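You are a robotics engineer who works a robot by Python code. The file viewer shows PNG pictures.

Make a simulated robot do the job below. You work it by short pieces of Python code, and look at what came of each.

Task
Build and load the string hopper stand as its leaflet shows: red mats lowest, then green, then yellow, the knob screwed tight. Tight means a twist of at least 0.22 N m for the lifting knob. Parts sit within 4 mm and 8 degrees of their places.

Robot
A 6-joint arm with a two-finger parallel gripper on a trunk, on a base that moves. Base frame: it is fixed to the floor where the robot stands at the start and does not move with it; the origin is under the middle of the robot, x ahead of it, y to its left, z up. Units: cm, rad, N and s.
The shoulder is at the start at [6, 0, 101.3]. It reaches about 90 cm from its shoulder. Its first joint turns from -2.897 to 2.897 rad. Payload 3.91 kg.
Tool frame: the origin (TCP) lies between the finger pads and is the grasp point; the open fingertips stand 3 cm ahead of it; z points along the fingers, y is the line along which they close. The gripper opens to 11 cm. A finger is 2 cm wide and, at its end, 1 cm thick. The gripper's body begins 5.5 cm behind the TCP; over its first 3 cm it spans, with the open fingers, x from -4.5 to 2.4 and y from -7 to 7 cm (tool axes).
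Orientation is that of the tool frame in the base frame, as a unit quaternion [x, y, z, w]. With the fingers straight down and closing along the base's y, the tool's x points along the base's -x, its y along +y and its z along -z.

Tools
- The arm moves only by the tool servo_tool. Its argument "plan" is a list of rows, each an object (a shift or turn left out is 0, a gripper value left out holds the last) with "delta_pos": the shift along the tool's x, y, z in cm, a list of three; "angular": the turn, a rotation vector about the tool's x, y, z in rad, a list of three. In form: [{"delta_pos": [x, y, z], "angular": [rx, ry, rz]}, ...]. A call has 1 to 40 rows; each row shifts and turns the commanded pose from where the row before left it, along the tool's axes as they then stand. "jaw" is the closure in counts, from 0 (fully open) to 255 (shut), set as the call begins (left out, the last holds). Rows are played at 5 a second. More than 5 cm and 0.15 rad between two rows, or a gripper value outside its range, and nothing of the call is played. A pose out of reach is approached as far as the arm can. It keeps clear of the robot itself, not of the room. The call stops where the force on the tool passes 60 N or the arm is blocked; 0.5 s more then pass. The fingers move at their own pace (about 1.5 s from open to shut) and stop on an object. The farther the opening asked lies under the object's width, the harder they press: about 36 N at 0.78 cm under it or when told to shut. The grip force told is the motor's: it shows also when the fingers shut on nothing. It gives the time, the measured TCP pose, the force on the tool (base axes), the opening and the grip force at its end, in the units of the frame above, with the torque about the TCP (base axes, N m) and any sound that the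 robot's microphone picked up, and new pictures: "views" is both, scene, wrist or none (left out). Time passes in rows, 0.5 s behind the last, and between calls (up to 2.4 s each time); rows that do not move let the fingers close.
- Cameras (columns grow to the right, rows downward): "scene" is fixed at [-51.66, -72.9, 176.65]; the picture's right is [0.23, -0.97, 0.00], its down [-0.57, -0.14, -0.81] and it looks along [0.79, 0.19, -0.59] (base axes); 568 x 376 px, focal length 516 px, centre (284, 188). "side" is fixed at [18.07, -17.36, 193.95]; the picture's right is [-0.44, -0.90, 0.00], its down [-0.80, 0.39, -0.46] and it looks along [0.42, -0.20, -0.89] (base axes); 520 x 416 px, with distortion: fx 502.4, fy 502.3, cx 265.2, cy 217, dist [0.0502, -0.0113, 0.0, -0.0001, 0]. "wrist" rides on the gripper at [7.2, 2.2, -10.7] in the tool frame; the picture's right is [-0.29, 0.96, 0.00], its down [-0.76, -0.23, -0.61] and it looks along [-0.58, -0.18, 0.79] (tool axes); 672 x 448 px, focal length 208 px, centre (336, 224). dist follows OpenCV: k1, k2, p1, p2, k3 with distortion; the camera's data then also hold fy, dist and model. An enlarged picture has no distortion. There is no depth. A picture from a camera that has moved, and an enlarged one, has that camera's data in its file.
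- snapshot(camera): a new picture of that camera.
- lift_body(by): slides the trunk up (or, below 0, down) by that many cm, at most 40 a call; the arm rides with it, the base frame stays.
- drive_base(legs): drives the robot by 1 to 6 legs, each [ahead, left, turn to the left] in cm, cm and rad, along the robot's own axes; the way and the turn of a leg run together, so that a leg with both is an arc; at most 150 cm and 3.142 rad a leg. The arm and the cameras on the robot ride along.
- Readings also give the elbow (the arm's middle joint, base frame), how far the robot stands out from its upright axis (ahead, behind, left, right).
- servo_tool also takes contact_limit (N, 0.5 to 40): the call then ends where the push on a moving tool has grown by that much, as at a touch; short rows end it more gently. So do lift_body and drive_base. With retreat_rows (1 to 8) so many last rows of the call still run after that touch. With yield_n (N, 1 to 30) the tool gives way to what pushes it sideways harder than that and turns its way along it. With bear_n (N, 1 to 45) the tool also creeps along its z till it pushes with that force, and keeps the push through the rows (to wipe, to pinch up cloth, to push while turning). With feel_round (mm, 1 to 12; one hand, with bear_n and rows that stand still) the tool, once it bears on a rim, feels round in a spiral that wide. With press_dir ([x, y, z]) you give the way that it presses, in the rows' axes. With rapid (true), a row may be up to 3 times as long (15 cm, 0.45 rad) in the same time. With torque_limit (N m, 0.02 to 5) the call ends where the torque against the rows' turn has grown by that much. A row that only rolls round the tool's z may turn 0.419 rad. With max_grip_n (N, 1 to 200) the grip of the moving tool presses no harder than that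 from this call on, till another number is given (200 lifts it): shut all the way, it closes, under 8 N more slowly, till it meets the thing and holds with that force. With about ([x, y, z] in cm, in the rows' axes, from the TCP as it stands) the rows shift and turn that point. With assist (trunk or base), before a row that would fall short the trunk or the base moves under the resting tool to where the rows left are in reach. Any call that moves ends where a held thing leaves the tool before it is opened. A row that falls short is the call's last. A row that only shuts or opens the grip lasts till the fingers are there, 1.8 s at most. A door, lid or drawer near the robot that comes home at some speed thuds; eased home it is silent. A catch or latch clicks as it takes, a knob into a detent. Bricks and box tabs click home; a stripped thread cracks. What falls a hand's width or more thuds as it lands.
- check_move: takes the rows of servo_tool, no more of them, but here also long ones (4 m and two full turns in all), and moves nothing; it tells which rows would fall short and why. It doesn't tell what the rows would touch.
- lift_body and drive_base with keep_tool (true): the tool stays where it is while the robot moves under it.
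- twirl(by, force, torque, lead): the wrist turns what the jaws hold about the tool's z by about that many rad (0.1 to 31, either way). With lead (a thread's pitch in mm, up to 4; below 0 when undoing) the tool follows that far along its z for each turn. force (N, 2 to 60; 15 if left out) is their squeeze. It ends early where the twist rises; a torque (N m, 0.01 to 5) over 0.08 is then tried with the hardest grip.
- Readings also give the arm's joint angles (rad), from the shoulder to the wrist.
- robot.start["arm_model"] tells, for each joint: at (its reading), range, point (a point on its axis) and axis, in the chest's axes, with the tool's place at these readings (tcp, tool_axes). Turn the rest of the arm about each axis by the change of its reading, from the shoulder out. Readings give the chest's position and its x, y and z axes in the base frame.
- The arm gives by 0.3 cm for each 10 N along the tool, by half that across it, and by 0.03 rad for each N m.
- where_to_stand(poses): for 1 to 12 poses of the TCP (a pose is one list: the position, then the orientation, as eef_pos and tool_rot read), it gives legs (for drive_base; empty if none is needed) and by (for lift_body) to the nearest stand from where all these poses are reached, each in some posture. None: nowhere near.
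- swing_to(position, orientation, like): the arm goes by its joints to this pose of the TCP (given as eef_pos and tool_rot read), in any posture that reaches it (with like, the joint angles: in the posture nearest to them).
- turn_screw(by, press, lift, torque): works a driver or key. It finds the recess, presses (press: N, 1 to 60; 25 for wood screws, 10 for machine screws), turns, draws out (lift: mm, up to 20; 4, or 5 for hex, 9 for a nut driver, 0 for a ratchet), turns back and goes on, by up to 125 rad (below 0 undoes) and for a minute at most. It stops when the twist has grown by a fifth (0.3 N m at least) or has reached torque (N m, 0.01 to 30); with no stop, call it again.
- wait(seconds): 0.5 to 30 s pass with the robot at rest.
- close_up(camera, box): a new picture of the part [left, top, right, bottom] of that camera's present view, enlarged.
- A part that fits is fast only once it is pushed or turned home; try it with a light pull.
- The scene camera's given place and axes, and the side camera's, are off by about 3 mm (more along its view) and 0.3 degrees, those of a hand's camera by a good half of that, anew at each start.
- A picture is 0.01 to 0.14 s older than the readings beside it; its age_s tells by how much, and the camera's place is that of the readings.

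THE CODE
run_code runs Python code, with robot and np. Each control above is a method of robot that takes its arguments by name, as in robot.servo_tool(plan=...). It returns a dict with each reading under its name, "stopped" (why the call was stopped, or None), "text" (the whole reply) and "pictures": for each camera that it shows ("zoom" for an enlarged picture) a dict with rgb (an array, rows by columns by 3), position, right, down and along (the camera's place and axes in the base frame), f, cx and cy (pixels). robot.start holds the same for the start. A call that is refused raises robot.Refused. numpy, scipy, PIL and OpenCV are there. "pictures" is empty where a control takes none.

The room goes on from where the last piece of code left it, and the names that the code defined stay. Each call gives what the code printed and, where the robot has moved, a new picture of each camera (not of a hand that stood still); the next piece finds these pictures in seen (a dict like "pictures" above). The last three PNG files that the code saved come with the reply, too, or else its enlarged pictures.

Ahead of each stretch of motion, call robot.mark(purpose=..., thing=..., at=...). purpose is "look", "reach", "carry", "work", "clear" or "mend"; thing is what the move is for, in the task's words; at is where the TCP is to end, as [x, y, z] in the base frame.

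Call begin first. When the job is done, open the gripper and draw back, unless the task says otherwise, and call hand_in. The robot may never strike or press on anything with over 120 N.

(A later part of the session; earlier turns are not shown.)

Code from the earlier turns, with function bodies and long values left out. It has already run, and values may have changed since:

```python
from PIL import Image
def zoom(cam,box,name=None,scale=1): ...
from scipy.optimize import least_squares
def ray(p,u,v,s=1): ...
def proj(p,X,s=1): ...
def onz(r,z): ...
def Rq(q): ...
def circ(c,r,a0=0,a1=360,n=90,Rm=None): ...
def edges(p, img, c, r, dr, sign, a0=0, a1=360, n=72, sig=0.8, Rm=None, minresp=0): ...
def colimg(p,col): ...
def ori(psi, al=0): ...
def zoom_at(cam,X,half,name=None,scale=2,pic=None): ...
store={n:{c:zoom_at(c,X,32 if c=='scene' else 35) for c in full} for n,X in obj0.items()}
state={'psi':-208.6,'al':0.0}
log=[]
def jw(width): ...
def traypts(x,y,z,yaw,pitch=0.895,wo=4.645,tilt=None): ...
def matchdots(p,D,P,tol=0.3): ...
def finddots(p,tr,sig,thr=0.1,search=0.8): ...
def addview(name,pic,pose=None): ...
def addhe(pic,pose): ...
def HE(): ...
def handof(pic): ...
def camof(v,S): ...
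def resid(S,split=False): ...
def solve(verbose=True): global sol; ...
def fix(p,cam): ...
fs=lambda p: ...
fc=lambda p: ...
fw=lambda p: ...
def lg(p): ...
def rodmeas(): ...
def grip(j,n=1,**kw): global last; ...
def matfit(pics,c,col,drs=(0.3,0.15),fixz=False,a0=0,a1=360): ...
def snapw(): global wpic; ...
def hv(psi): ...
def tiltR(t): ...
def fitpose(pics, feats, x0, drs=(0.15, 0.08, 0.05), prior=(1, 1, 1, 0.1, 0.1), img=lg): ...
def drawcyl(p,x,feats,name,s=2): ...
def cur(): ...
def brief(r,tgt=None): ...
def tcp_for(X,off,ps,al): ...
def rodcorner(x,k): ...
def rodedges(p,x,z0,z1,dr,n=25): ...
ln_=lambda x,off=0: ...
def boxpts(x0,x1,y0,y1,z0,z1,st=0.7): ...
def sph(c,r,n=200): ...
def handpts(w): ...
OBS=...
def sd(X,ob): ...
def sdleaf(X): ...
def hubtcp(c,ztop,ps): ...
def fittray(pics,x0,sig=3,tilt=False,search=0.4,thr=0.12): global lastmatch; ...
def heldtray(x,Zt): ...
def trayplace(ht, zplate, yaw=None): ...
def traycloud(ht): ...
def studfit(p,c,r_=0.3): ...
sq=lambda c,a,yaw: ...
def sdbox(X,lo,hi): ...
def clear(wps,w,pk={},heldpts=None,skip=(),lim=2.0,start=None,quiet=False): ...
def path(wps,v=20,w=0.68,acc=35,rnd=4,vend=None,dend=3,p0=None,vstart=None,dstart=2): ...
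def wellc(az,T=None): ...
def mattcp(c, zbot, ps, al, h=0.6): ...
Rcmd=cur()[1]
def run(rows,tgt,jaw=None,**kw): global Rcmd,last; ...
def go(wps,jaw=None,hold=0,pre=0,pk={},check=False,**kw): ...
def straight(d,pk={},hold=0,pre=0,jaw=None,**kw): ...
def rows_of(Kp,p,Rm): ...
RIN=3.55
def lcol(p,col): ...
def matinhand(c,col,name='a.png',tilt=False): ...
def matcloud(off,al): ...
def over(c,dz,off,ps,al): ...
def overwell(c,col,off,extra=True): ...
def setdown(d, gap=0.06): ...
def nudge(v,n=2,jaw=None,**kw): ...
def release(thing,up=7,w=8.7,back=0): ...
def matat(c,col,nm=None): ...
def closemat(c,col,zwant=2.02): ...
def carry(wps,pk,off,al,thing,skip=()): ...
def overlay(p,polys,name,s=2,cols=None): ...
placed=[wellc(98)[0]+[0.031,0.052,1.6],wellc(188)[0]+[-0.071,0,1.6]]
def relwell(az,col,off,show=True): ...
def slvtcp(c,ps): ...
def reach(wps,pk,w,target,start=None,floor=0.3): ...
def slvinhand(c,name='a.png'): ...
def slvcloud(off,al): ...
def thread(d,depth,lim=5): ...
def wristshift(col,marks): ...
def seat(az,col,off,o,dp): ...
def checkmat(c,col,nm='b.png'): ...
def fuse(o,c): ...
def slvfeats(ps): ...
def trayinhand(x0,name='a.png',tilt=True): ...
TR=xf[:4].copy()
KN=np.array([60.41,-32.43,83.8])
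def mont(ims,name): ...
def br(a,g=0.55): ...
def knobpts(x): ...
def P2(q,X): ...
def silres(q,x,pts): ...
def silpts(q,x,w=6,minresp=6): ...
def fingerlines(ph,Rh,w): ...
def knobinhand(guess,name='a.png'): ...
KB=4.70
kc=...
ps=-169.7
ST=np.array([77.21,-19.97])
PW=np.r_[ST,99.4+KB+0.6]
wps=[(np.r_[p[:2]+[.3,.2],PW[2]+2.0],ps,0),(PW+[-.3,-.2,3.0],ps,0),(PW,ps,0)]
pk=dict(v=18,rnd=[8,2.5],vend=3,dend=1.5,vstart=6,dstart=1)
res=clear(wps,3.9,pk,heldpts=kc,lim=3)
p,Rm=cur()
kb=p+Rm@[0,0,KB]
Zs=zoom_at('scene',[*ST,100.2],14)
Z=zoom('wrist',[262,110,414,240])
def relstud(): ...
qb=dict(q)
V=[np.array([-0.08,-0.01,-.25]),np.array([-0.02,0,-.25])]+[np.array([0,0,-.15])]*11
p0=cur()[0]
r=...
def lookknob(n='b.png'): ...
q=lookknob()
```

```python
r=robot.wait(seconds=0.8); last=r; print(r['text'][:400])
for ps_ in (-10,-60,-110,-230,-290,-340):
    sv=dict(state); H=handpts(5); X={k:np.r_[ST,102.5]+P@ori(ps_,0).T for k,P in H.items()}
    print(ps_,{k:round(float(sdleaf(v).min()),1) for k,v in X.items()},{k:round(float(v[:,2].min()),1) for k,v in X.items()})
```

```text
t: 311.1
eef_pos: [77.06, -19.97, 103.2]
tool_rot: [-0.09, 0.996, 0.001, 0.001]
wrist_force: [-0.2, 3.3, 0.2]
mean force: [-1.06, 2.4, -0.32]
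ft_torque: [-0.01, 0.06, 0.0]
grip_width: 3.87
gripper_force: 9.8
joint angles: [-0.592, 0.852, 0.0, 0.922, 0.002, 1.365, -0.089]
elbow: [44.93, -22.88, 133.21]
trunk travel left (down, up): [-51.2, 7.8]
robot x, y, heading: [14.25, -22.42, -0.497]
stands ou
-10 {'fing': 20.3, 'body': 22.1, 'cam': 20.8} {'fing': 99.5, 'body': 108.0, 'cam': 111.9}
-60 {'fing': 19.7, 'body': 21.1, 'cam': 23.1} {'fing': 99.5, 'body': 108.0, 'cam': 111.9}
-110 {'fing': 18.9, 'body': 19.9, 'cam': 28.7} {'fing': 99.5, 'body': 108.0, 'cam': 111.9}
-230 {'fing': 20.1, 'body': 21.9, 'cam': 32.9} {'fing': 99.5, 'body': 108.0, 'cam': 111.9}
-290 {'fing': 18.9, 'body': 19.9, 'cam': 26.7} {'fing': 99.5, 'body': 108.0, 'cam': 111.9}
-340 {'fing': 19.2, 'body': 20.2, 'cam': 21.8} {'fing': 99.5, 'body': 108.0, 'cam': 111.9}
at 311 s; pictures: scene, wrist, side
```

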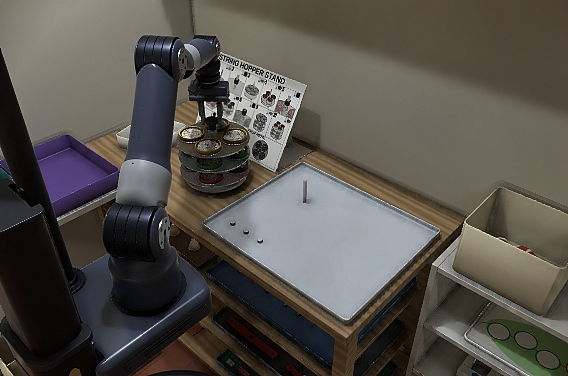

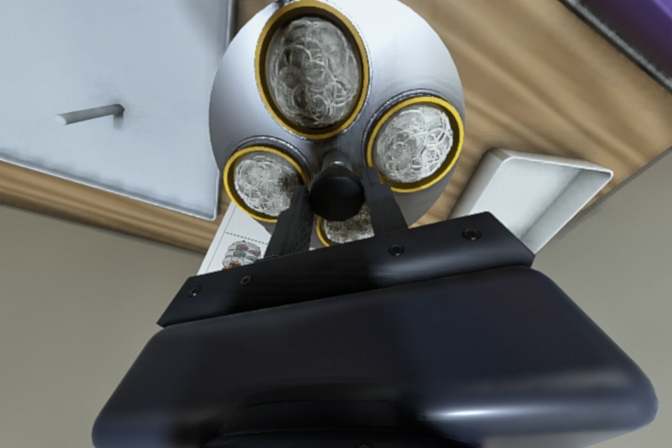

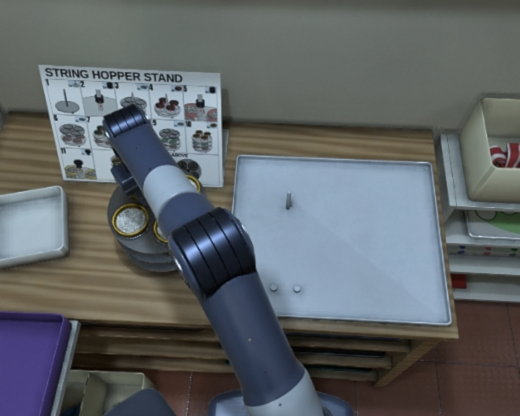

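```python
p0=cur()[0]
robot.mark(purpose='work',thing='lifting knob',at=(p0-[0,0,0.5]).tolist())
v=np.array([-0.015,0.04,-0.09])
rows=[{'delta_pos':(Rcmd.T@v).round(4).tolist(),'angular':[0,0,0.05]}]+[{'delta_pos':[0,0,0],'angular':[0,0,a]} for a in (0.15,0.25,0.3,0.3,0.3,0.3,0.3,0.25,0.15)]
r=robot.servo_tool(plan=rows,torque_limit=0.12); last=r; print(r['text'][:520])
def sync():
    global Rcmd
    p,Rm=cur(); Rcmd=Rm; a=np.degrees(np.arctan2(Rm[1,0],Rm[0,0])); state['psi']=a if a<=0 else a-360; print('at',p,'psi',state['psi'])
sync(); q=lookknob()
```

```text
t: 313.4
eef_pos: [77.07, -19.95, 102.99]
tool_rot: [0.885, 0.465, 0.0, 0.0]
wrist_force: [1.8, 2.9, -0.6]
ft_torque: [0.07, 0.0, 0.03]
grip_width: 3.87
gripper_force: 10.1
joint angles: [-0.592, 0.853, 0.0, 0.922, 0.003, 1.365, 2.267]
elbow: [44.93, -22.88, 133.21]
joints allow a turn about the tool's z of: [0.698, -5.236]
trunk travel left (down, up): [-51.2, 7.8]
robot x, y, heading: [14.26, -22.42, -0.497]
stands out: [59.9, 29.6, 42.0, 29.6]
chest position: [14.25, -22.32, 107.28]
chest axes: [[0.8774, -0.4797
at [ 77.088 -20.022 103.018] psi -304.68100572847925
knob underside (by hand) [ 77.09  -20.017  98.318] tilt [ 0.     0.001 -1.   ]
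at 313 s; pictures: scene, wrist, side, b.png
```

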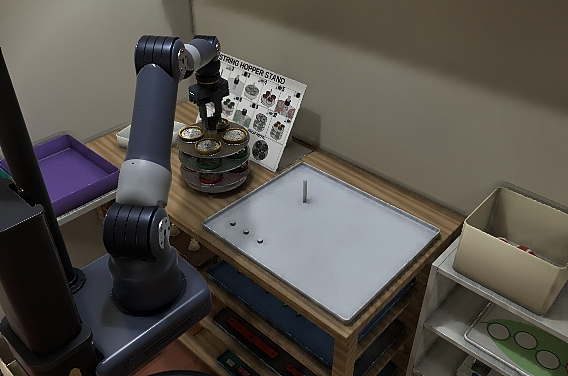

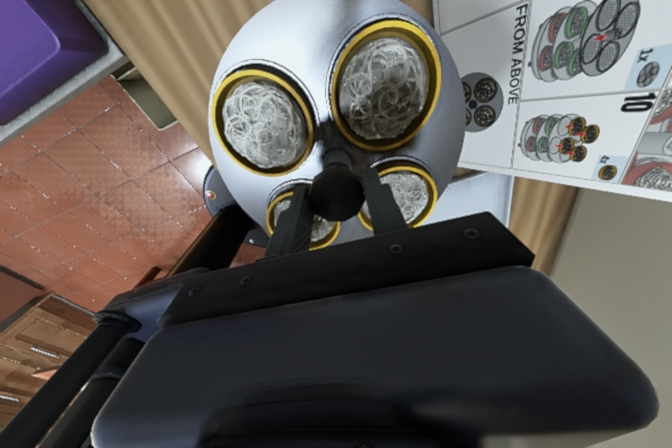

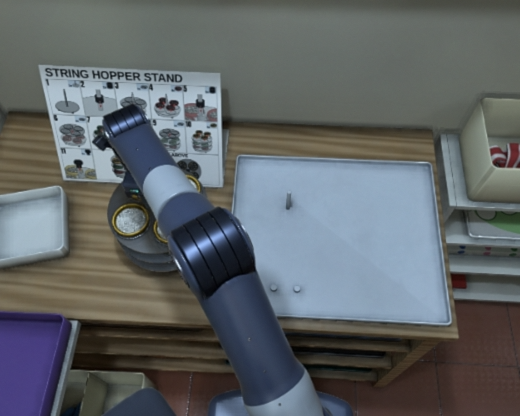

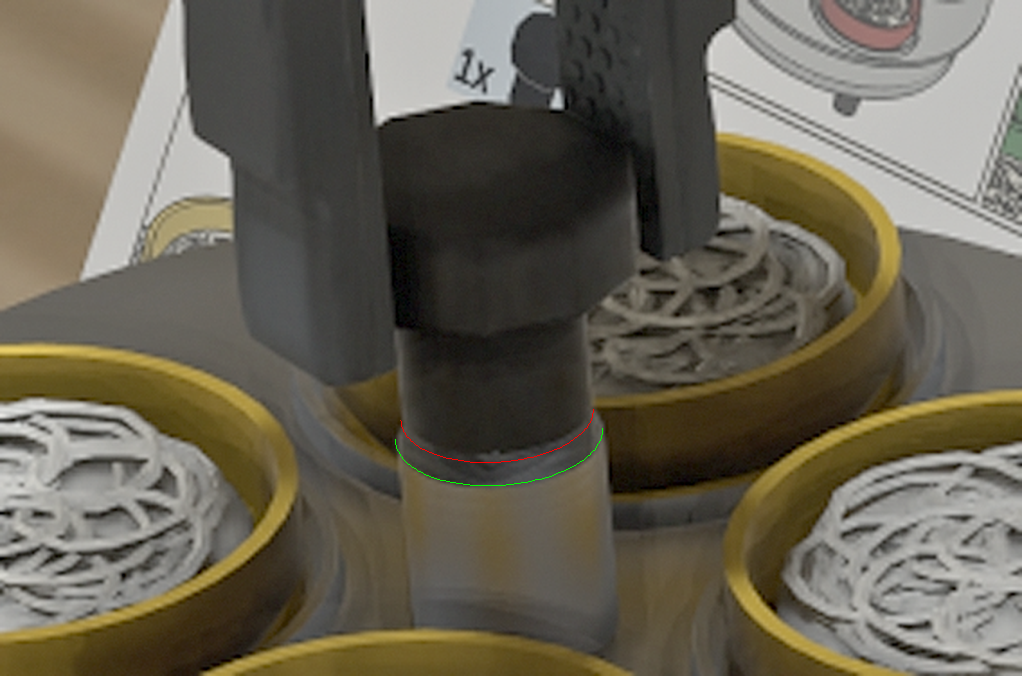

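```python
r=robot.twirl(by=28,force=12,torque=0.08,lead=1.25); last=r; print(r['text'])
sync(); q=lookknob()
```

```text
t: 378.3
eef_pos: [76.97, -19.9, 102.82]
tool_rot: [0.954, 0.298, -0.001, -0.002]
wrist_force: [-0.6, -0.5, -0.6]
mean force: [-0.5, -0.16, -0.36]
ft_torque: [0.01, -0.02, -0.01]
grip_width: 5.88
gripper_force: 0.1
joint angles: [-0.59, 0.859, 0.0, 0.92, 0.002, 1.367, 2.625]
elbow: [44.74, -23.15, 133.23]
trunk travel left (down, up): [-51.2, 7.8]
robot x, y, heading: [14.25, -22.42, -0.497]
stands out: [61.8, 29.6, 40.3, 29.6]
chest position: [14.23, -22.35, 107.28]
chest axes: [[0.8773, -0.4799, -0.0009], [0.4799, 0.8773, -0.0012], [0.0014, 0.0006, 1.0]]
fingers rolled: 16.057
strokes: 6
at [ 77.032 -20.037 102.781] psi -325.23986231343
knob underside (by hand) [ 77.015 -20.025  98.081] tilt [-0.004  0.002 -1.   ]
at 378 s; pictures: scene, wrist, side, b.png
```

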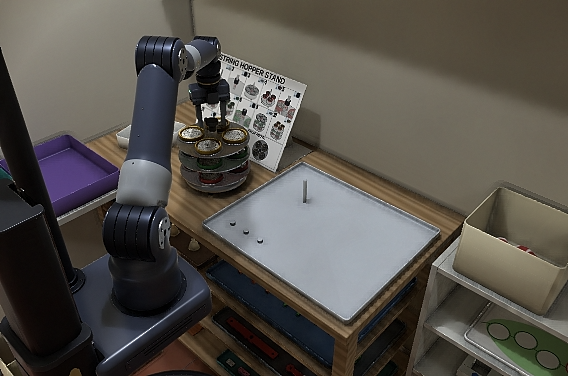

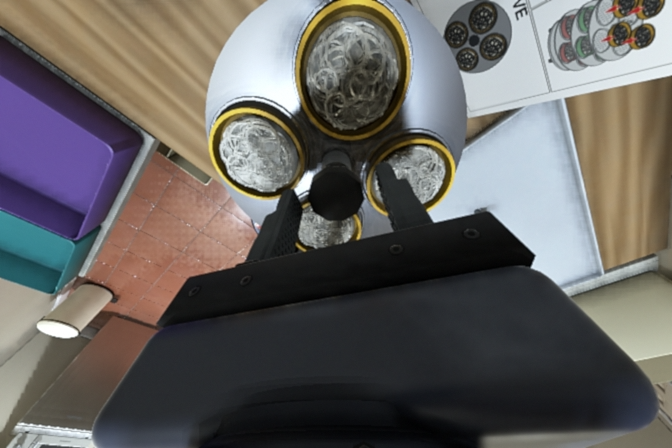

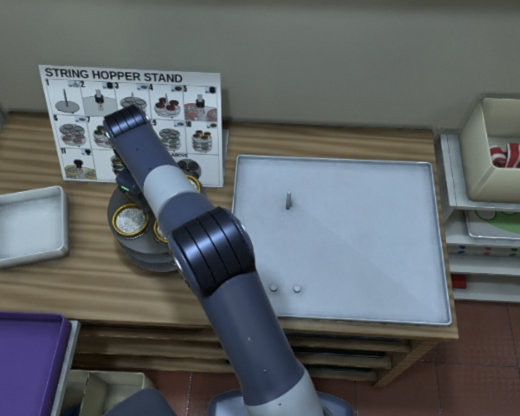

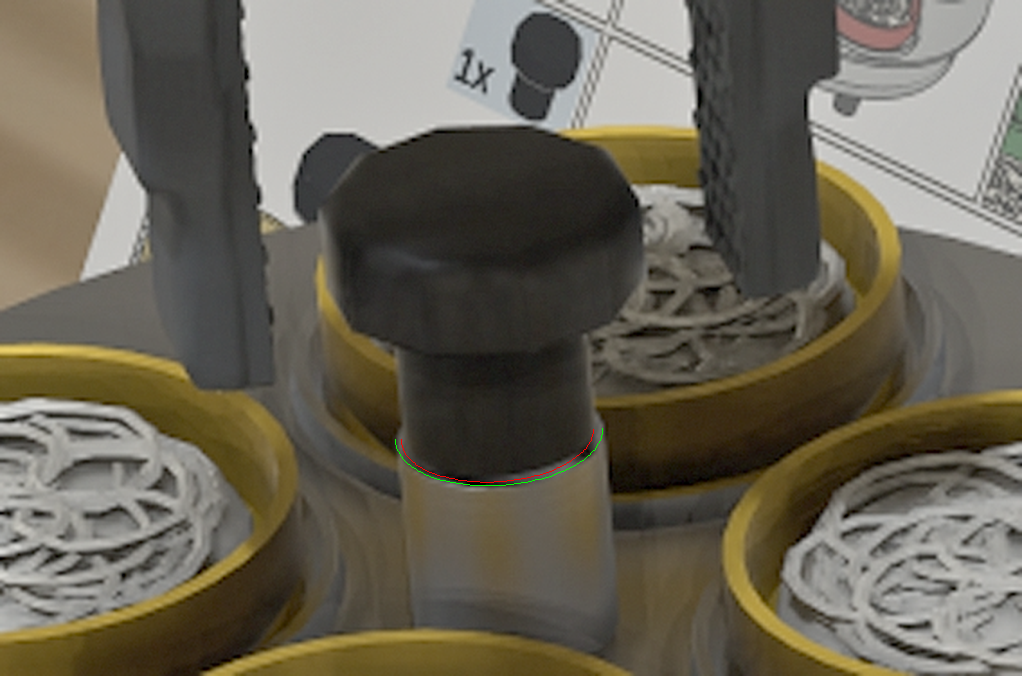

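```python
print(r['stopped'], {k:v for k,v in r.items() if k not in ('text','pictures')}.keys())
Zs=zoom_at('scene',[*ST,98.6],6); q=fc(Zs); qb=dict(q); qb['rgb']=br(q['rgb'],0.6)
overlay(qb,[circ([*ST,97.97],1.2,110,150),circ([*ST,97.97],1.2,250,290),circ([*ST,97.97],1.3,110,290),circ([*ST,98.17],1.2,110,150),circ([*ST,98.17],1.2,250,290)],'b.png',1.8)
Z=zoom('wrist',[282,135,394,225]); Image.fromarray(br(Z['rgb'],0.45)).resize((1008,int(1008*Z['rgb'].shape[0]/Z['rgb'].shape[1])),Image.LANCZOS).save('a.png')
```

```text
None dict_keys(['stopped', 't', 'eef_pos', 'tool_rot', 'wrist_force', 'mean force', 'ft_torque', 'grip_width', 'gripper_force', 'joint angles', 'elbow', 'trunk travel left (down, up)', 'robot x, y, heading', 'stands out', 'chest position', 'chest axes', 'fingers rolled', 'strokes'])
at 378 s; pictures: b.png, a.png
```

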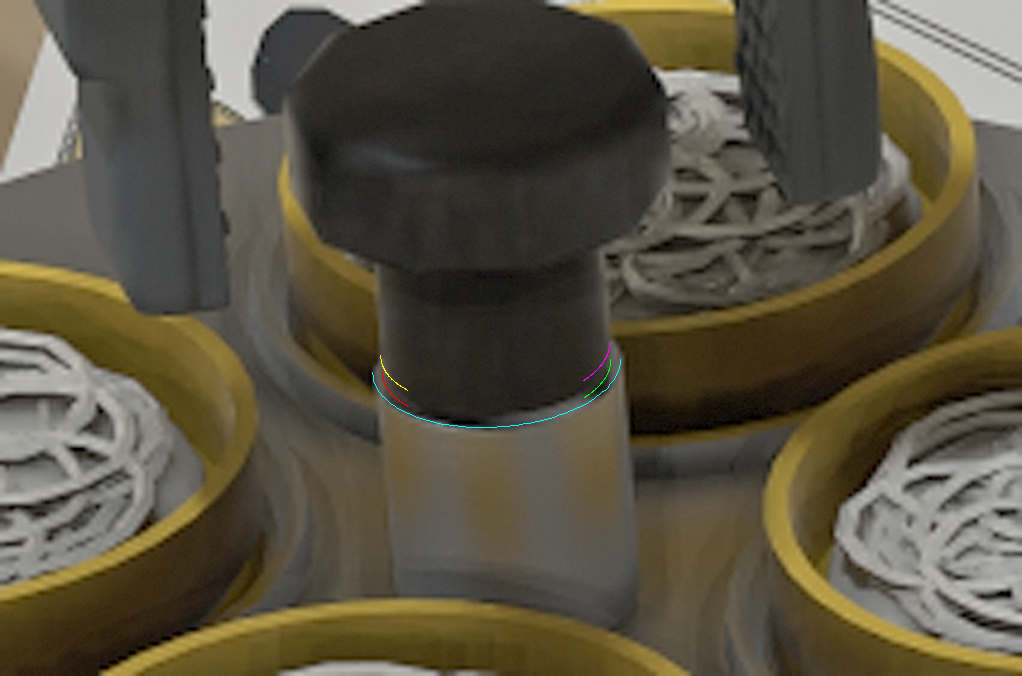

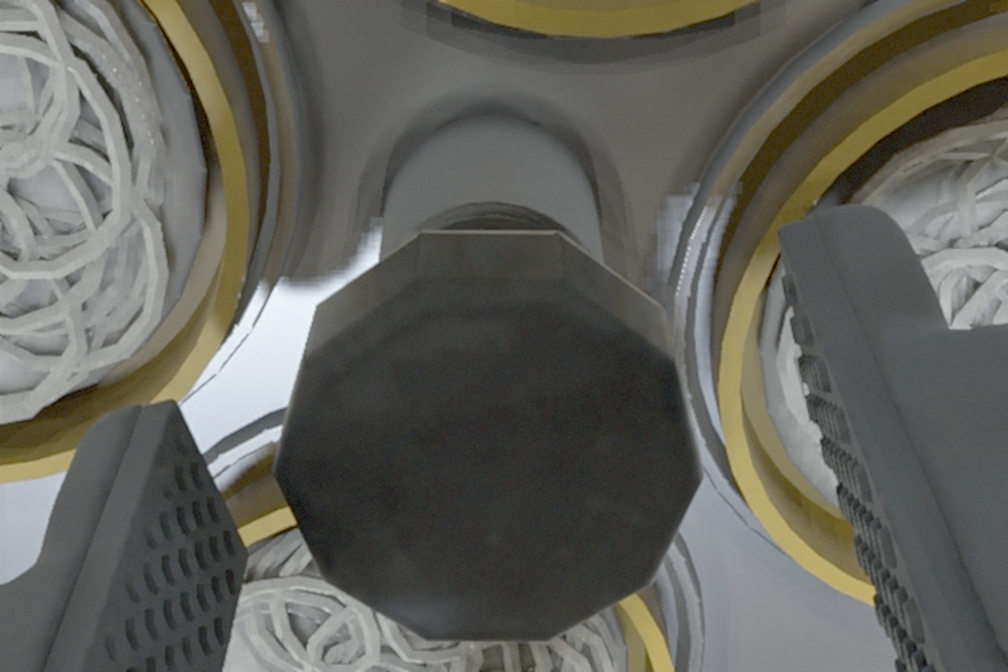

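```python
ko=knobinhand([-0.05,-0.1,1.5])
p,Rm=cur(); print('knob less tool axis (base):',Rm@np.r_[ko[:2]-[-0.05,-0.07],0],'tool z',Rm[:,2], p)
print(Rq(last['tool_rot'])[:,2], handof(snapw())[1][:,2])
k=relstud()
```

```text
knob in hand [ 0.048 -0.107  1.298] yaw 0.6530004241296012 res 0.34 99
knob less tool axis (base): [ 0.059  0.086 -0.   ] tool z [-0.004  0.002 -1.   ] [ 77.032 -20.037 102.781]
[-0.003  0.003 -1.   ] [-0.004  0.002 -1.   ]
shift [-0.21 -0.1  -0.15] res 0.012 [(27, 24), (14, 24), (40, 23), (0, 0)] knob underside [ 77.2  -20.03  98.19] rel [-0.01 -0.06 -1.21]
at 378 s; pictures: a.png
```

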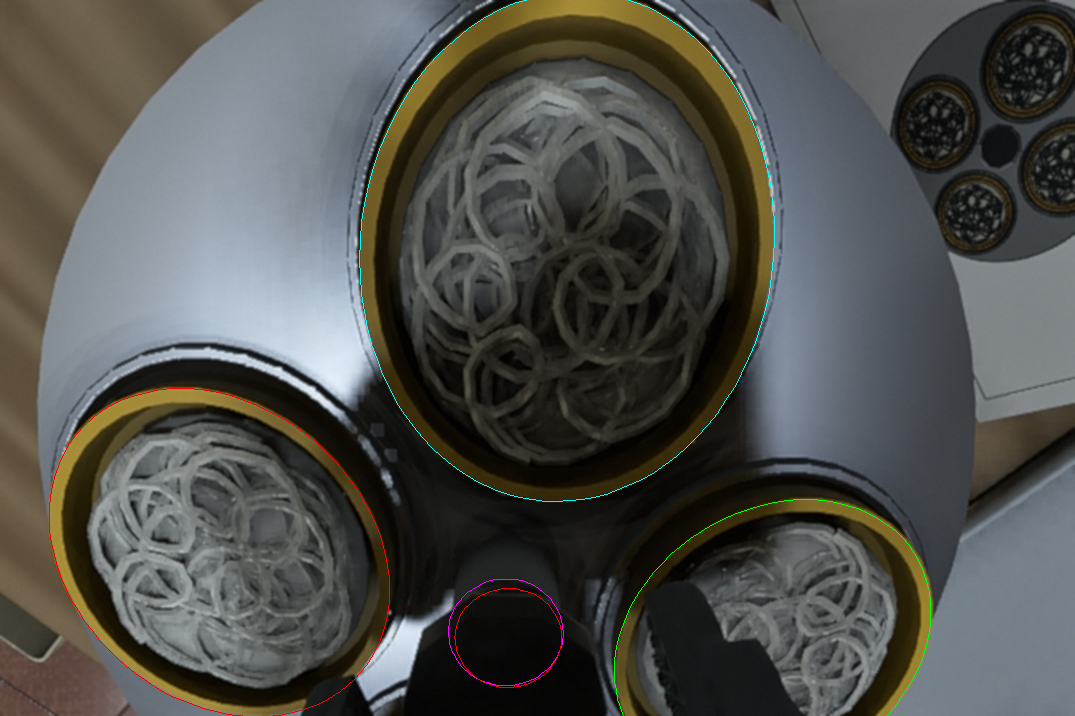

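```python
p0=cur()[0]
robot.mark(purpose='work',thing='lifting knob',at=(p0+[0.04,0.07,-0.1]).tolist())
A=[0.12,0.25,0.36]+[0.4]*9+[0.34,0.23]; A.append(np.radians(288.4)-sum(A)); print(A[-1])
rows=[{'delta_pos':[0,0,0],'angular':[0,0,-a]} for a in A]
rows[0]['delta_pos']=(Rcmd.T@np.array([0.04,0.075,-0.04])).round(4).tolist()
r=robot.servo_tool(plan=rows,jaw=int(jw(5.0))); last=r; print(r['stopped'],r['joint angles'],r['wrist_force']); sync()
ko=knobinhand([-0.05,-0.07,1.32]); p,Rm=cur(); print('knob less tool axis (base):',Rm@np.r_[ko[:2]-[-0.05,-0.07],0],'tool z',Rm[:,2])
```

```text
0.13352956275164551
None [-0.593, 0.855, 0.0, 0.927, -0.002, 1.358, -2.407] [-0.5, 1.0, 0.1]
at [ 77.125 -19.955 102.809] psi -36.739384260468874
knob in hand [ 0.018 -0.062  1.309] yaw 0.6538578357272513 res 0.32 90
knob less tool axis (base): [ 0.05  -0.047  0.   ] tool z [ 0.    -0.003 -1.   ]
at 382 s; pictures: scene, wrist, side, a.png
```

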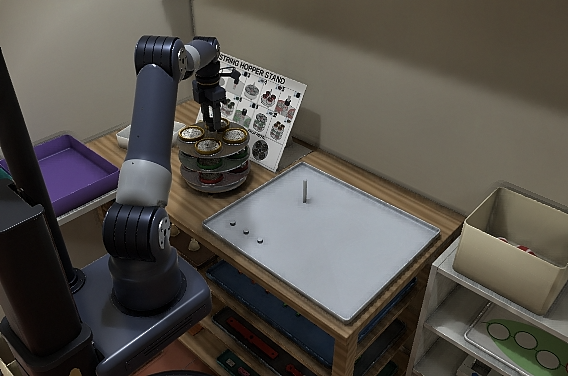

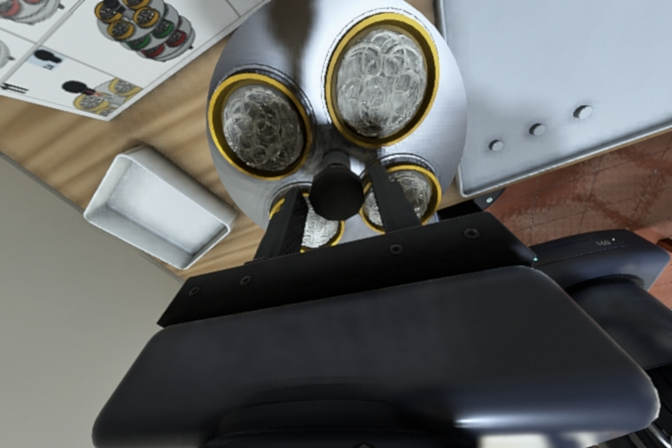

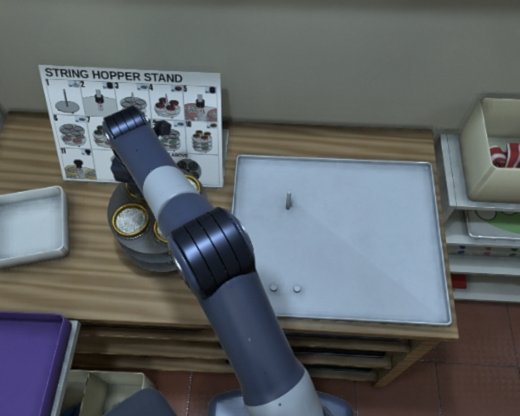

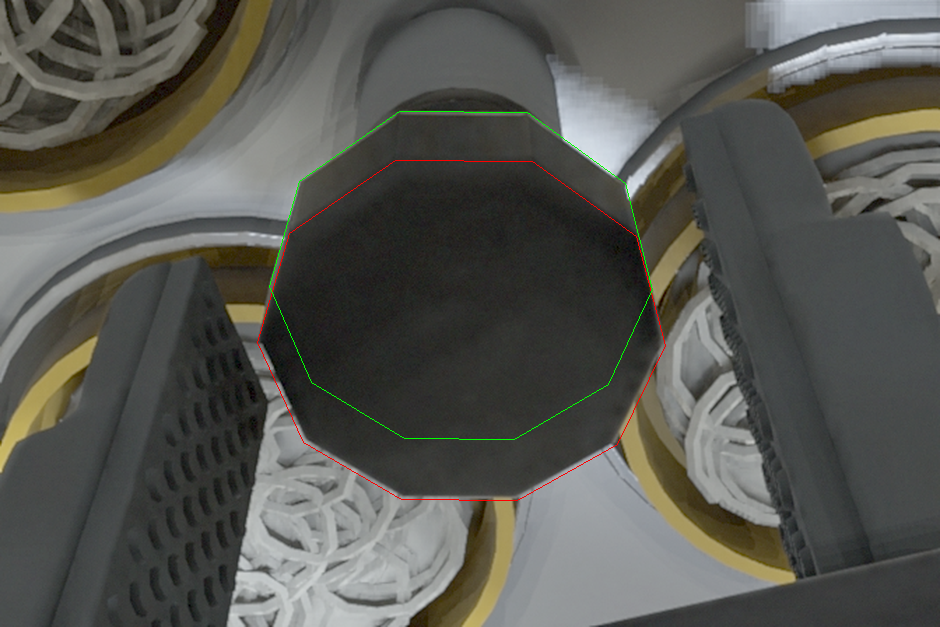

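```python
grip(jw(3.5),n=3,max_grip_n=12); j0=last['joint angles'][-1]
rows=[{'delta_pos':[0,0,round(0.125*a/(2*np.pi),4)],'angular':[0,0,a]} for a in [0.06]+[0.11]*39]
r=robot.servo_tool(plan=rows,torque_limit=0.08); last=r; print(r['text'][:700]); print('rolled',r['joint angles'][-1]-j0)
sync(); q=lookknob()
```

```text
t 383.2 pos [ 77.1  -20.11 102.73] (read-pic [-0.03  0.02 -0.03]) F [ 2.5  0.  -0.2] T [ 0.   -0.05 -0.01] w 3.87 g 10.3 dp [-0.07 -0.15  0.17] dR [  0.2    0.2  132.97] 
    mean force: [1.17, -0.08, 0.76]
t: 392.4
eef_pos: [77.14, -19.78, 102.73]
tool_rot: [0.798, 0.603, -0.002, 0.001]
wrist_force: [-2.2, 0.2, 0.5]
ft_torque: [-0.01, -0.03, 0.0]
grip_width: 3.87
gripper_force: 10.3
joint angles: [-0.593, 0.86, 0.0, 0.922, -0.002, 1.361, 1.941]
elbow: [44.83, -22.85, 133.48]
joints allow a turn about the tool's z of: [1.047, -4.887]
trunk travel left (down, up): [-51.2, 7.8]
robot x, y, heading: [14.25, -22.42, -0.497]
stands out: [60.0, 29.6, 42.7, 29.6]
chest position: [14.21, -22.35, 107.28]
chest axes: [[0.8774, -0.4797, -0.0007], [0.4797, 0.8774, -0.0012], [0.0012, 0.0007, 1.0]]
rolled 4.351
at [ 77.188 -19.878 102.785] psi -285.9022372408326
knob underside (by hand) [ 77.183 -19.896  98.085] tilt [-0.001 -0.004 -1.   ]
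at 392 s; pictures: scene, wrist, side, b.png
```

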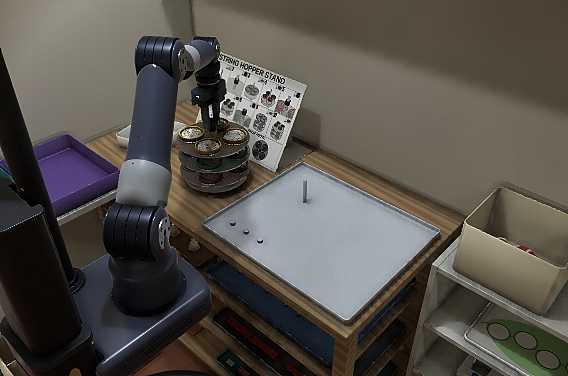

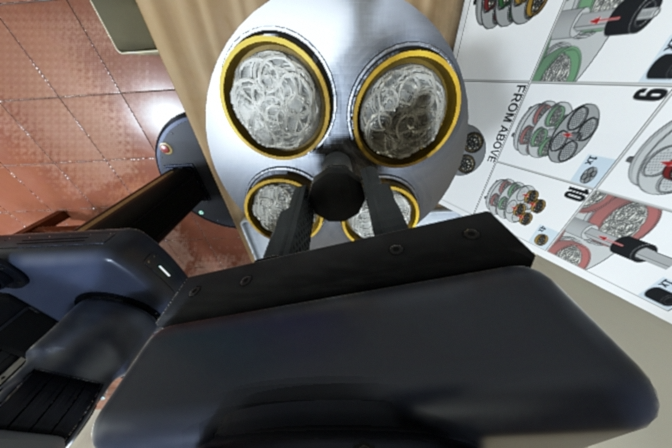

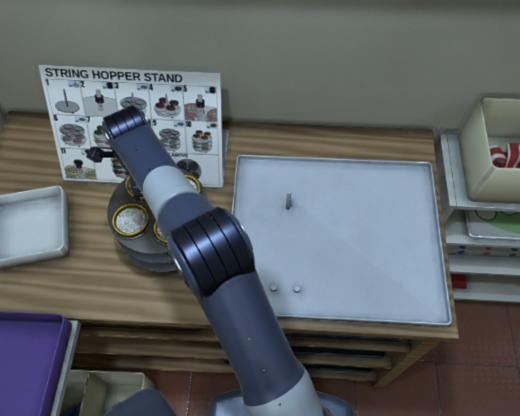

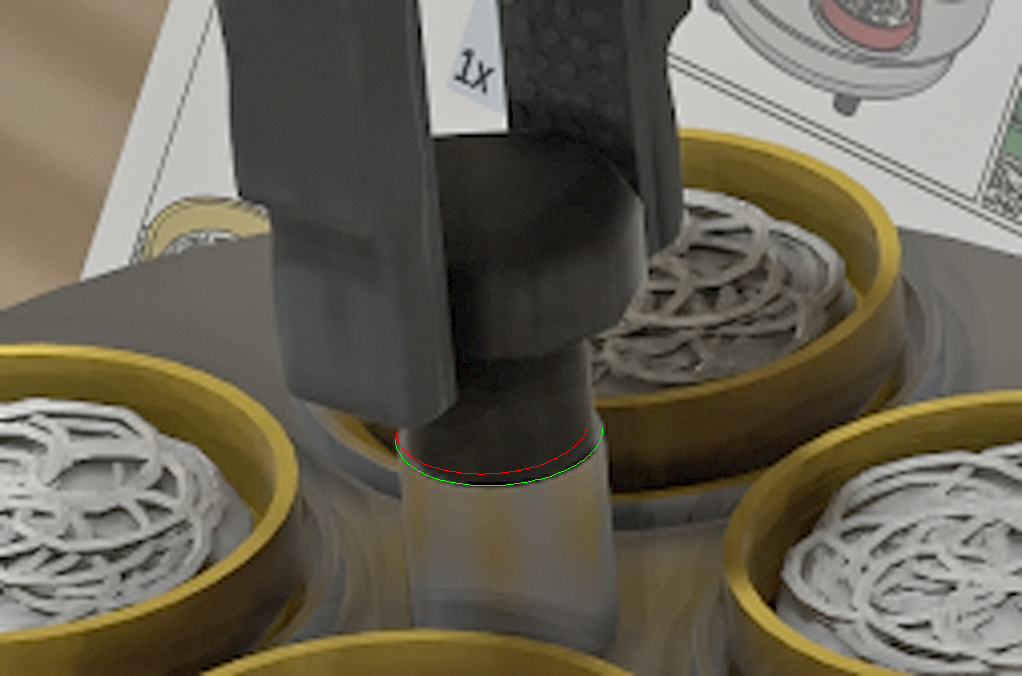

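```python
Zs=zoom_at('scene',[*ST,98.6],6); q=fc(Zs); a=br(q['rgb'],0.5)
h,w=a.shape[:2]; u,v=proj(q,[*ST,97.97]); c_=a[int(v)-70:int(v)+60,int(u)-100:int(u)+100]
Image.fromarray(c_).resize((1000,650),Image.BICUBIC).save('b.png')
Z=zoom('wrist',[282,135,394,225]); Image.fromarray(br(Z['rgb'],0.45)).resize((1008,int(1008*Z['rgb'].shape[0]/Z['rgb'].shape[1])),Image.LANCZOS).save('a.png')
ko=knobinhand([-0.0,-0.07,1.32],None)
```

```text
knob in hand [-0.036 -0.065  1.324] yaw 0.686929112117241 res 0.24 90
at 392 s; pictures: b.png, a.png
```

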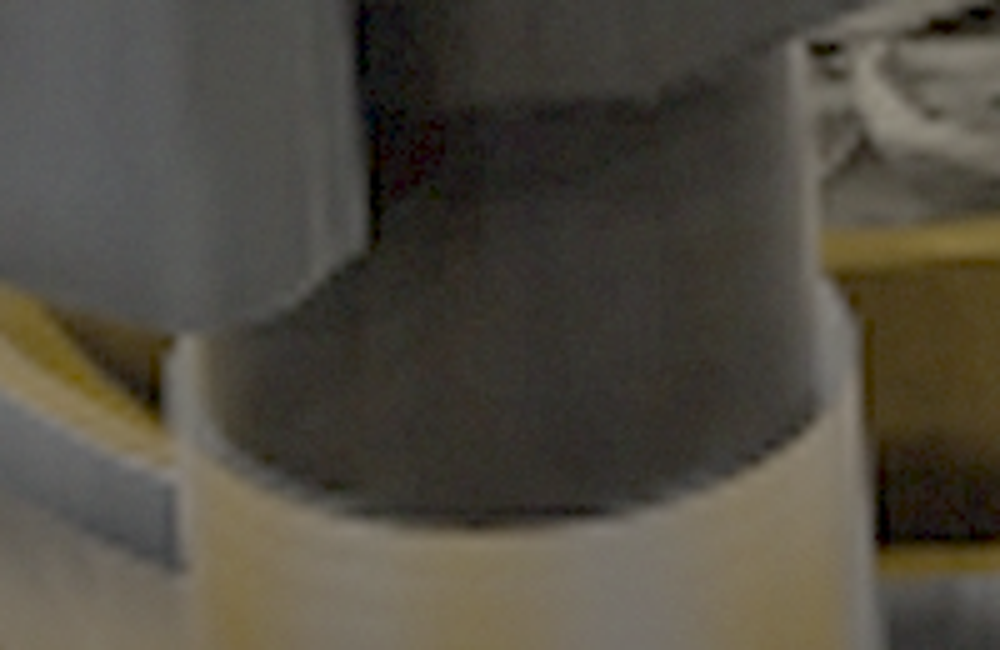

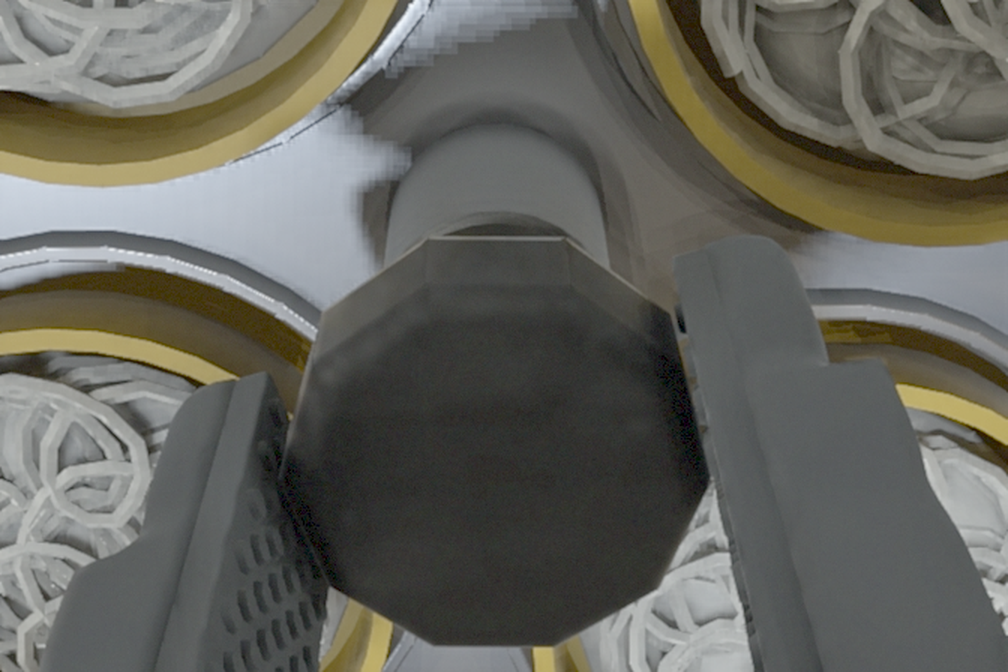

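```python
j0=last['joint angles'][-1]
rows=[{'delta_pos':[0,0,round(0.125*a/(2*np.pi),4)],'angular':[0,0,a]} for a in [0.09]*10]
r=robot.servo_tool(plan=rows,torque_limit=0.08); last=r; print(r['text'][:600]); print('rolled',r['joint angles'][-1]-j0)
sync(); q=lookknob()
```

```text
t: 394.8
eef_pos: [77.15, -19.8, 102.72]
tool_rot: [0.981, 0.194, 0.001, 0.0]
wrist_force: [-1.2, -2.3, 0.6]
ft_torque: [0.03, 0.06, 0.01]
grip_width: 3.87
gripper_force: 10.9
joint angles: [-0.592, 0.857, 0.0, 0.925, 0.002, 1.356, 2.841]
elbow: [45.04, -22.75, 133.24]
joints allow a turn about the tool's z of: [0.175, -5.76]
trunk travel left (down, up): [-51.2, 7.8]
robot x, y, heading: [14.25, -22.42, -0.497]
stands out: [62.8, 29.6, 38.8, 29.6]
chest position: [14.23, -22.37, 107.28]
chest axes: [[0.8773, -0.4799, -0.001], [0.4799, 0.8773, -0.0011], [0.0014, 0.0005, 1.0]]
rolled 0.9000000000000001
at [ 77.159 -19.895 102.733] psi -337.53195080931926
knob underside (by hand) [ 77.168 -19.892  98.033] tilt [ 0.002  0.001 -1.   ]
at 395 s; pictures: scene, wrist, side, b.png
```

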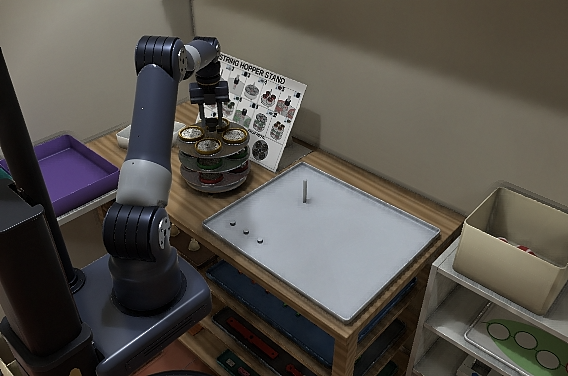

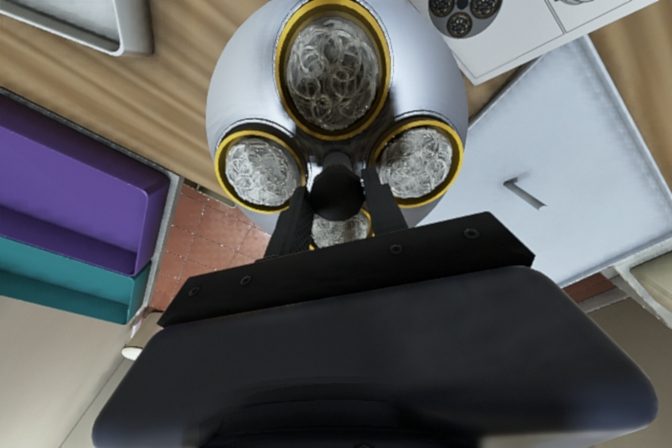

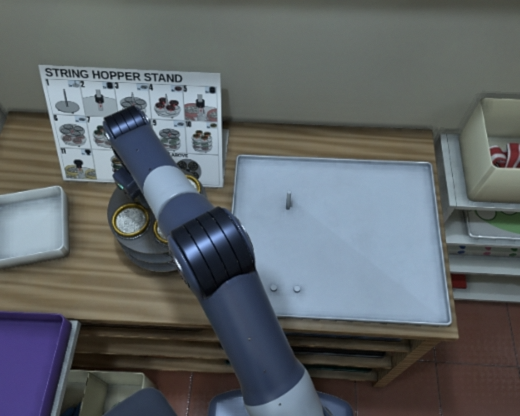

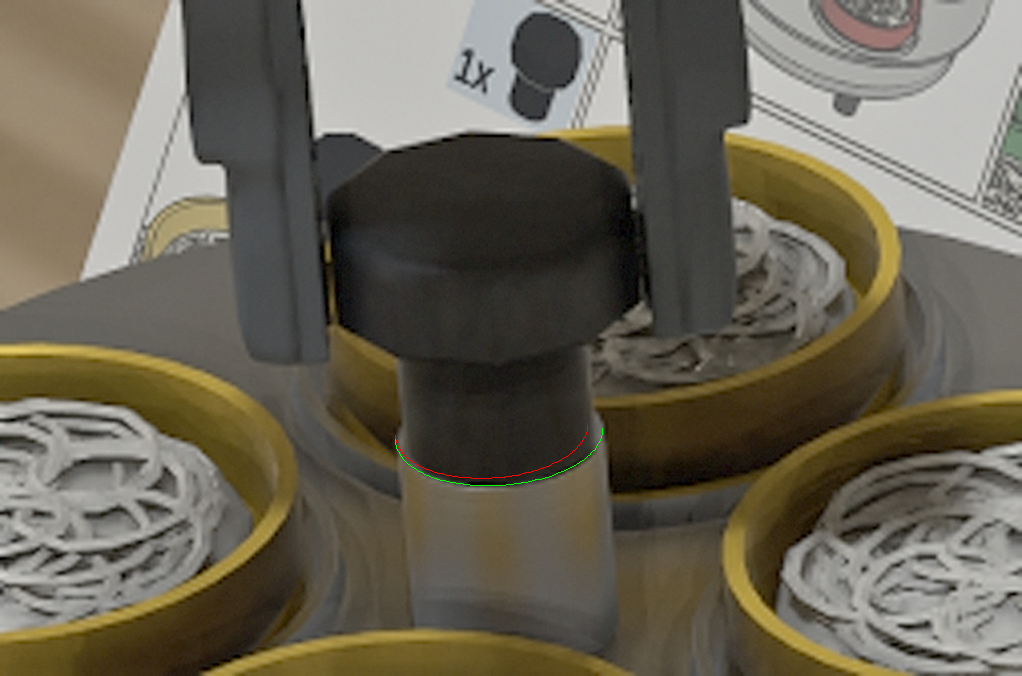

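```python
grip(jw(4.9),n=2)
A=[0.12,0.25,0.36]+[0.39]*6+[0.34,0.23]; A.append(np.radians(216.3)-sum(A)); print(A[-1])
rows=[{'delta_pos':[0,0,0],'angular':[0,0,-a]} for a in A]
rows[0]['delta_pos']=(Rcmd.T@np.array([-0.02,-0.03,0])).round(4).tolist()
assert last['grip_width']>4.5
r=robot.servo_tool(plan=rows); last=r; print(r['stopped'],r['joint angles'],r['wrist_force']); sync()
ko=knobinhand([-0.0,-0.07,1.32]); assert np.linalg.norm(ko[:2]-[-0.02,-0.07])<0.17
grip(jw(3.5),n=3,max_grip_n=12); j0=last['joint angles'][-1]
rows=[{'delta_pos':[0,0,round(0.125*a/(2*np.pi),4)],'angular':[0,0,a]} for a in [0.05]+[0.085]*39]
r=robot.servo_tool(plan=rows,torque_limit=0.08); last=r; print(r['text'][:750]); print('rolled',r['joint angles'][-1]-j0)
sync(); q=lookknob()
```

```text
t 395.6 pos [ 77.15 -19.97 102.81] (read-pic [-0.03  0.1  -0.02]) F [ 0.5  0.1 -0.9] T [ 0.01 -0.02 -0.04] w 4.87 g 0.2 dp [-0.03 -0.01  0.24] dR [   0.01    0.   -167.88] 
    mean force: [-0.63, -0.46, -0.91]
0.13514717206373472
None [-0.593, 0.859, 0.0, 0.923, -0.002, 1.363, -0.937] [-0.1, 0.2, 0.5]
at [ 77.084 -19.856 102.746] psi -120.93691414941414
knob in hand [ 0.008 -0.129  1.353] yaw 1.0668984617692558 res 0.32 112
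t 399.7 pos [ 77.13 -19.83 102.7 ] (read-pic [-0.04  0.01  0.01]) F [ 3.1  0.3 -0.1] T [ 0.06 -0.02  0.01] w 3.88 g 9.5 dp [-0.04  0.13  0.13] dR [-0.09  0.02 48.54] 
    mean force: [0.87, 0.45, -0.03]
t: 405.0
eef_pos: [77.15, -19.88, 102.72]
tool_rot: [0.161, 0.987, -0.001, 0.0]
wrist_force: [2.4, 0.6, -0.4]
ft_torque: [-0.03, -0.06, -0.02]
grip_width: 3.88
gripper_force: 9.9
joint angles: [-0.592, 0.857, 0.0, 0.925, -0.002, 1.356, 0.415]
elbow: [44.64, -22.95, 133.62]
joints allow a turn about the tool's z of: [2.443, -3.316]
trunk travel left (down, up): [-51.2, 7.8]
robot x, y, heading: [14.25, -22.42, -0.497]
stands out: [59.4, 29.6, 38.4, 29.6]
chest position: [14.25, -22.35, 107.28]
chest axes: [[0.8773, -0.4799, -0.0011], [0.4799, 0.8773, -0.0014], [0.0016, 0.0007, 1.0]]
stopped in row 17: the torque grew by the amount asked; the commanded pose is now the measured one
rolled 1.347
at [ 77.173 -19.914 102.684] psi -198.54697912833532
knob underside (by hand) [ 77.183 -19.923  97.984] tilt [ 0.002 -0.002 -1.   ]
at 405 s; pictures: scene, wrist, side, a.png, b.png
```

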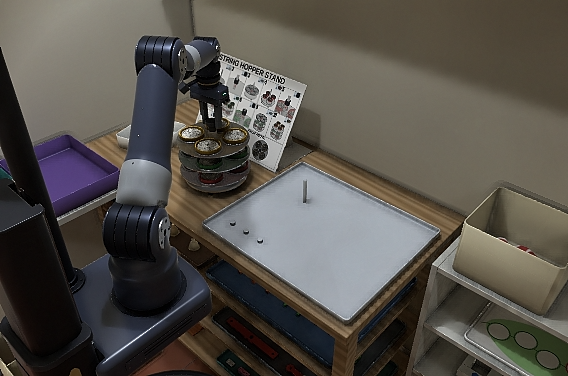

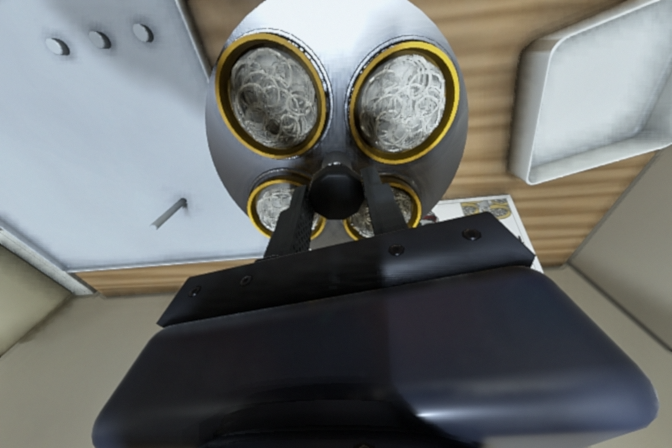

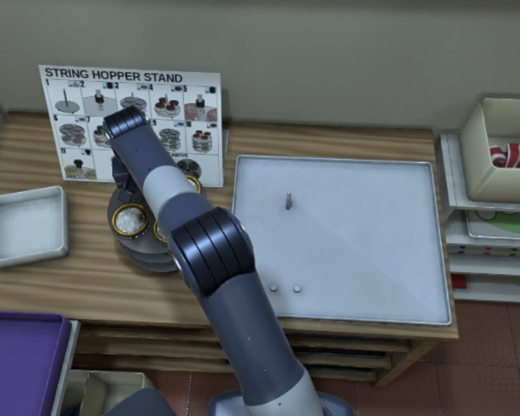

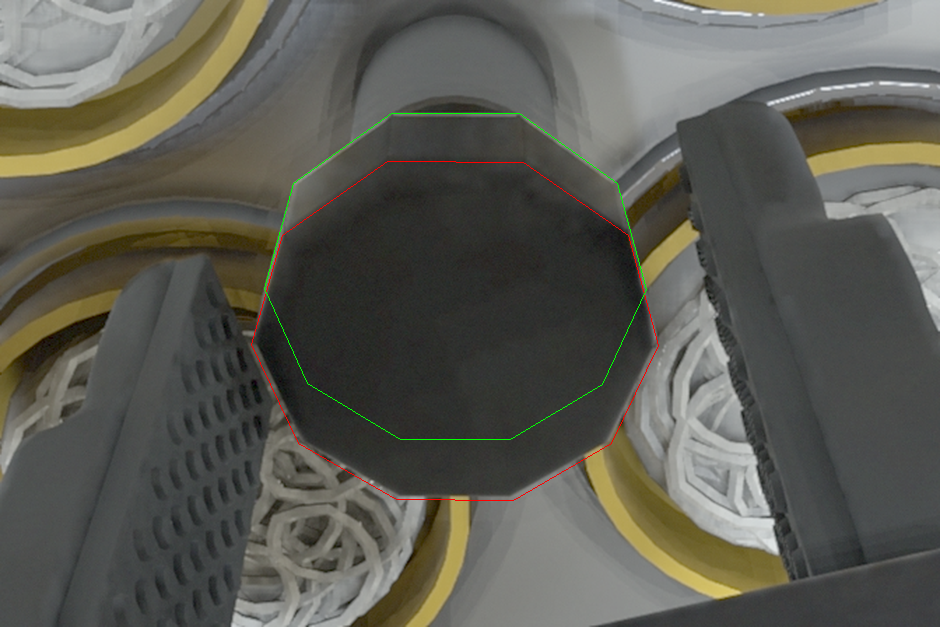

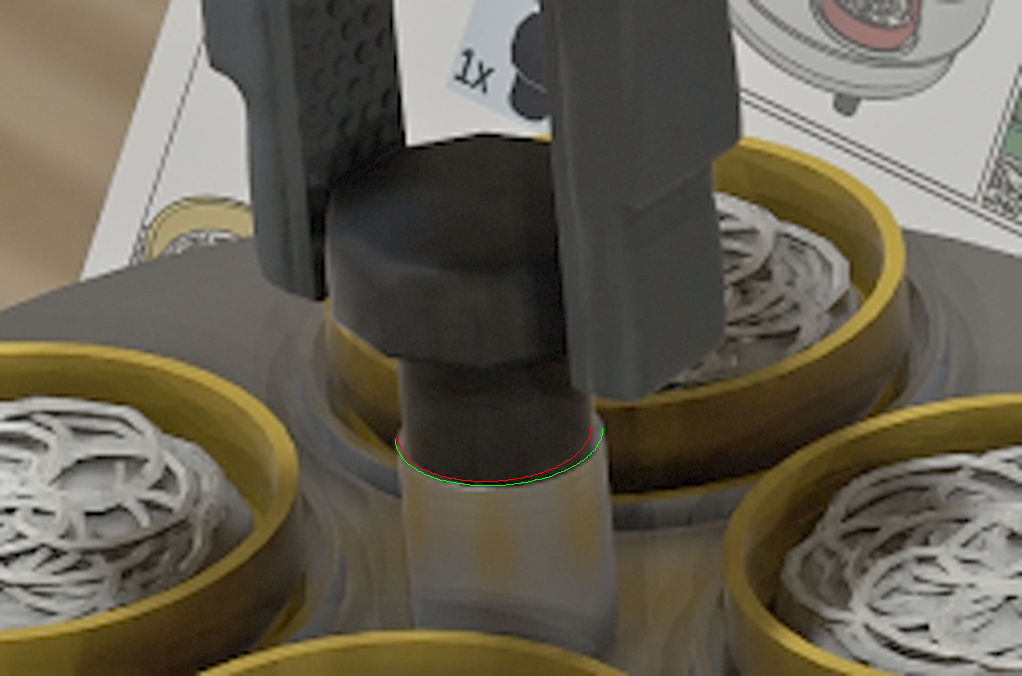

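```python
Zn=zoom_at('scene',KN-[0,0,1],22); Zo=store['knob2'][1]
a=br(Zo['rgb'],0.6)[:90,:200]; b=br(Zn['rgb'],0.6)[:90,:200]
Image.fromarray(np.vstack([a,b])).resize((1000,900),Image.BICUBIC).save('b.png')
Zn2=zoom_at('side',[77.21,-19.97,93],62); Zo2=store['pre_knob'][0]
mont([Image.fromarray(br(z['rgb'],.7)).resize((832,666),Image.LANCZOS) for z in (Zo2,Zn2)],'a.png')
store['seated']=[zoom_at('scene',[77.21,-19.97,88],45),Zn2,Zn]
Image.fromarray(br(store['seated'][0]['rgb'],.6)).resize((1136,752),Image.LANCZOS).save('c.png')
print([k for k in store])
for i,l in enumerate(log[-3:]): print(type(l), str(l)[:200])
```

```text
['r1', 'r2', 'y1', 'g1', 'g2', 'y2', 'sA', 'sB', 'sC', 'knob', 'hub', 'rod', 'tray', 'base', 'knob2', 'stud2', 'pre_knob', 'seated']
<class 'tuple'> (array([  60.386,  -32.376,   85.058, -169.7  ,    0.   ]), {'stopped': None, 'text': "t: 304.2\neef_pos: [60.35, -32.33, 85.08]\ntool_rot: [-0.089, 0.996, 0.0, 0.001]\nwrist_force: [-0.1, -0.6, 1.5]\
<class 'tuple'> (array([  77.21,  -19.97,  104.7 , -169.7 ,    0.  ]), {'stopped': None, 'text': "t: 307.8\neef_pos: [77.24, -19.88, 104.74]\ntool_rot: [-0.09, 0.996, 0.001, 0.001]\nwrist_force: [0.1, 0.4, -0.1]\nft_
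<class 'tuple'> (array([  77.175,  -19.963,  102.567, -169.7  ,    0.   ]), {'stopped': "stopped in row 10: the force on the tool changed by as much as was asked; the commanded pose now lies on the row's line, as far
at 405 s; pictures: b.png, a.png, c.png
```

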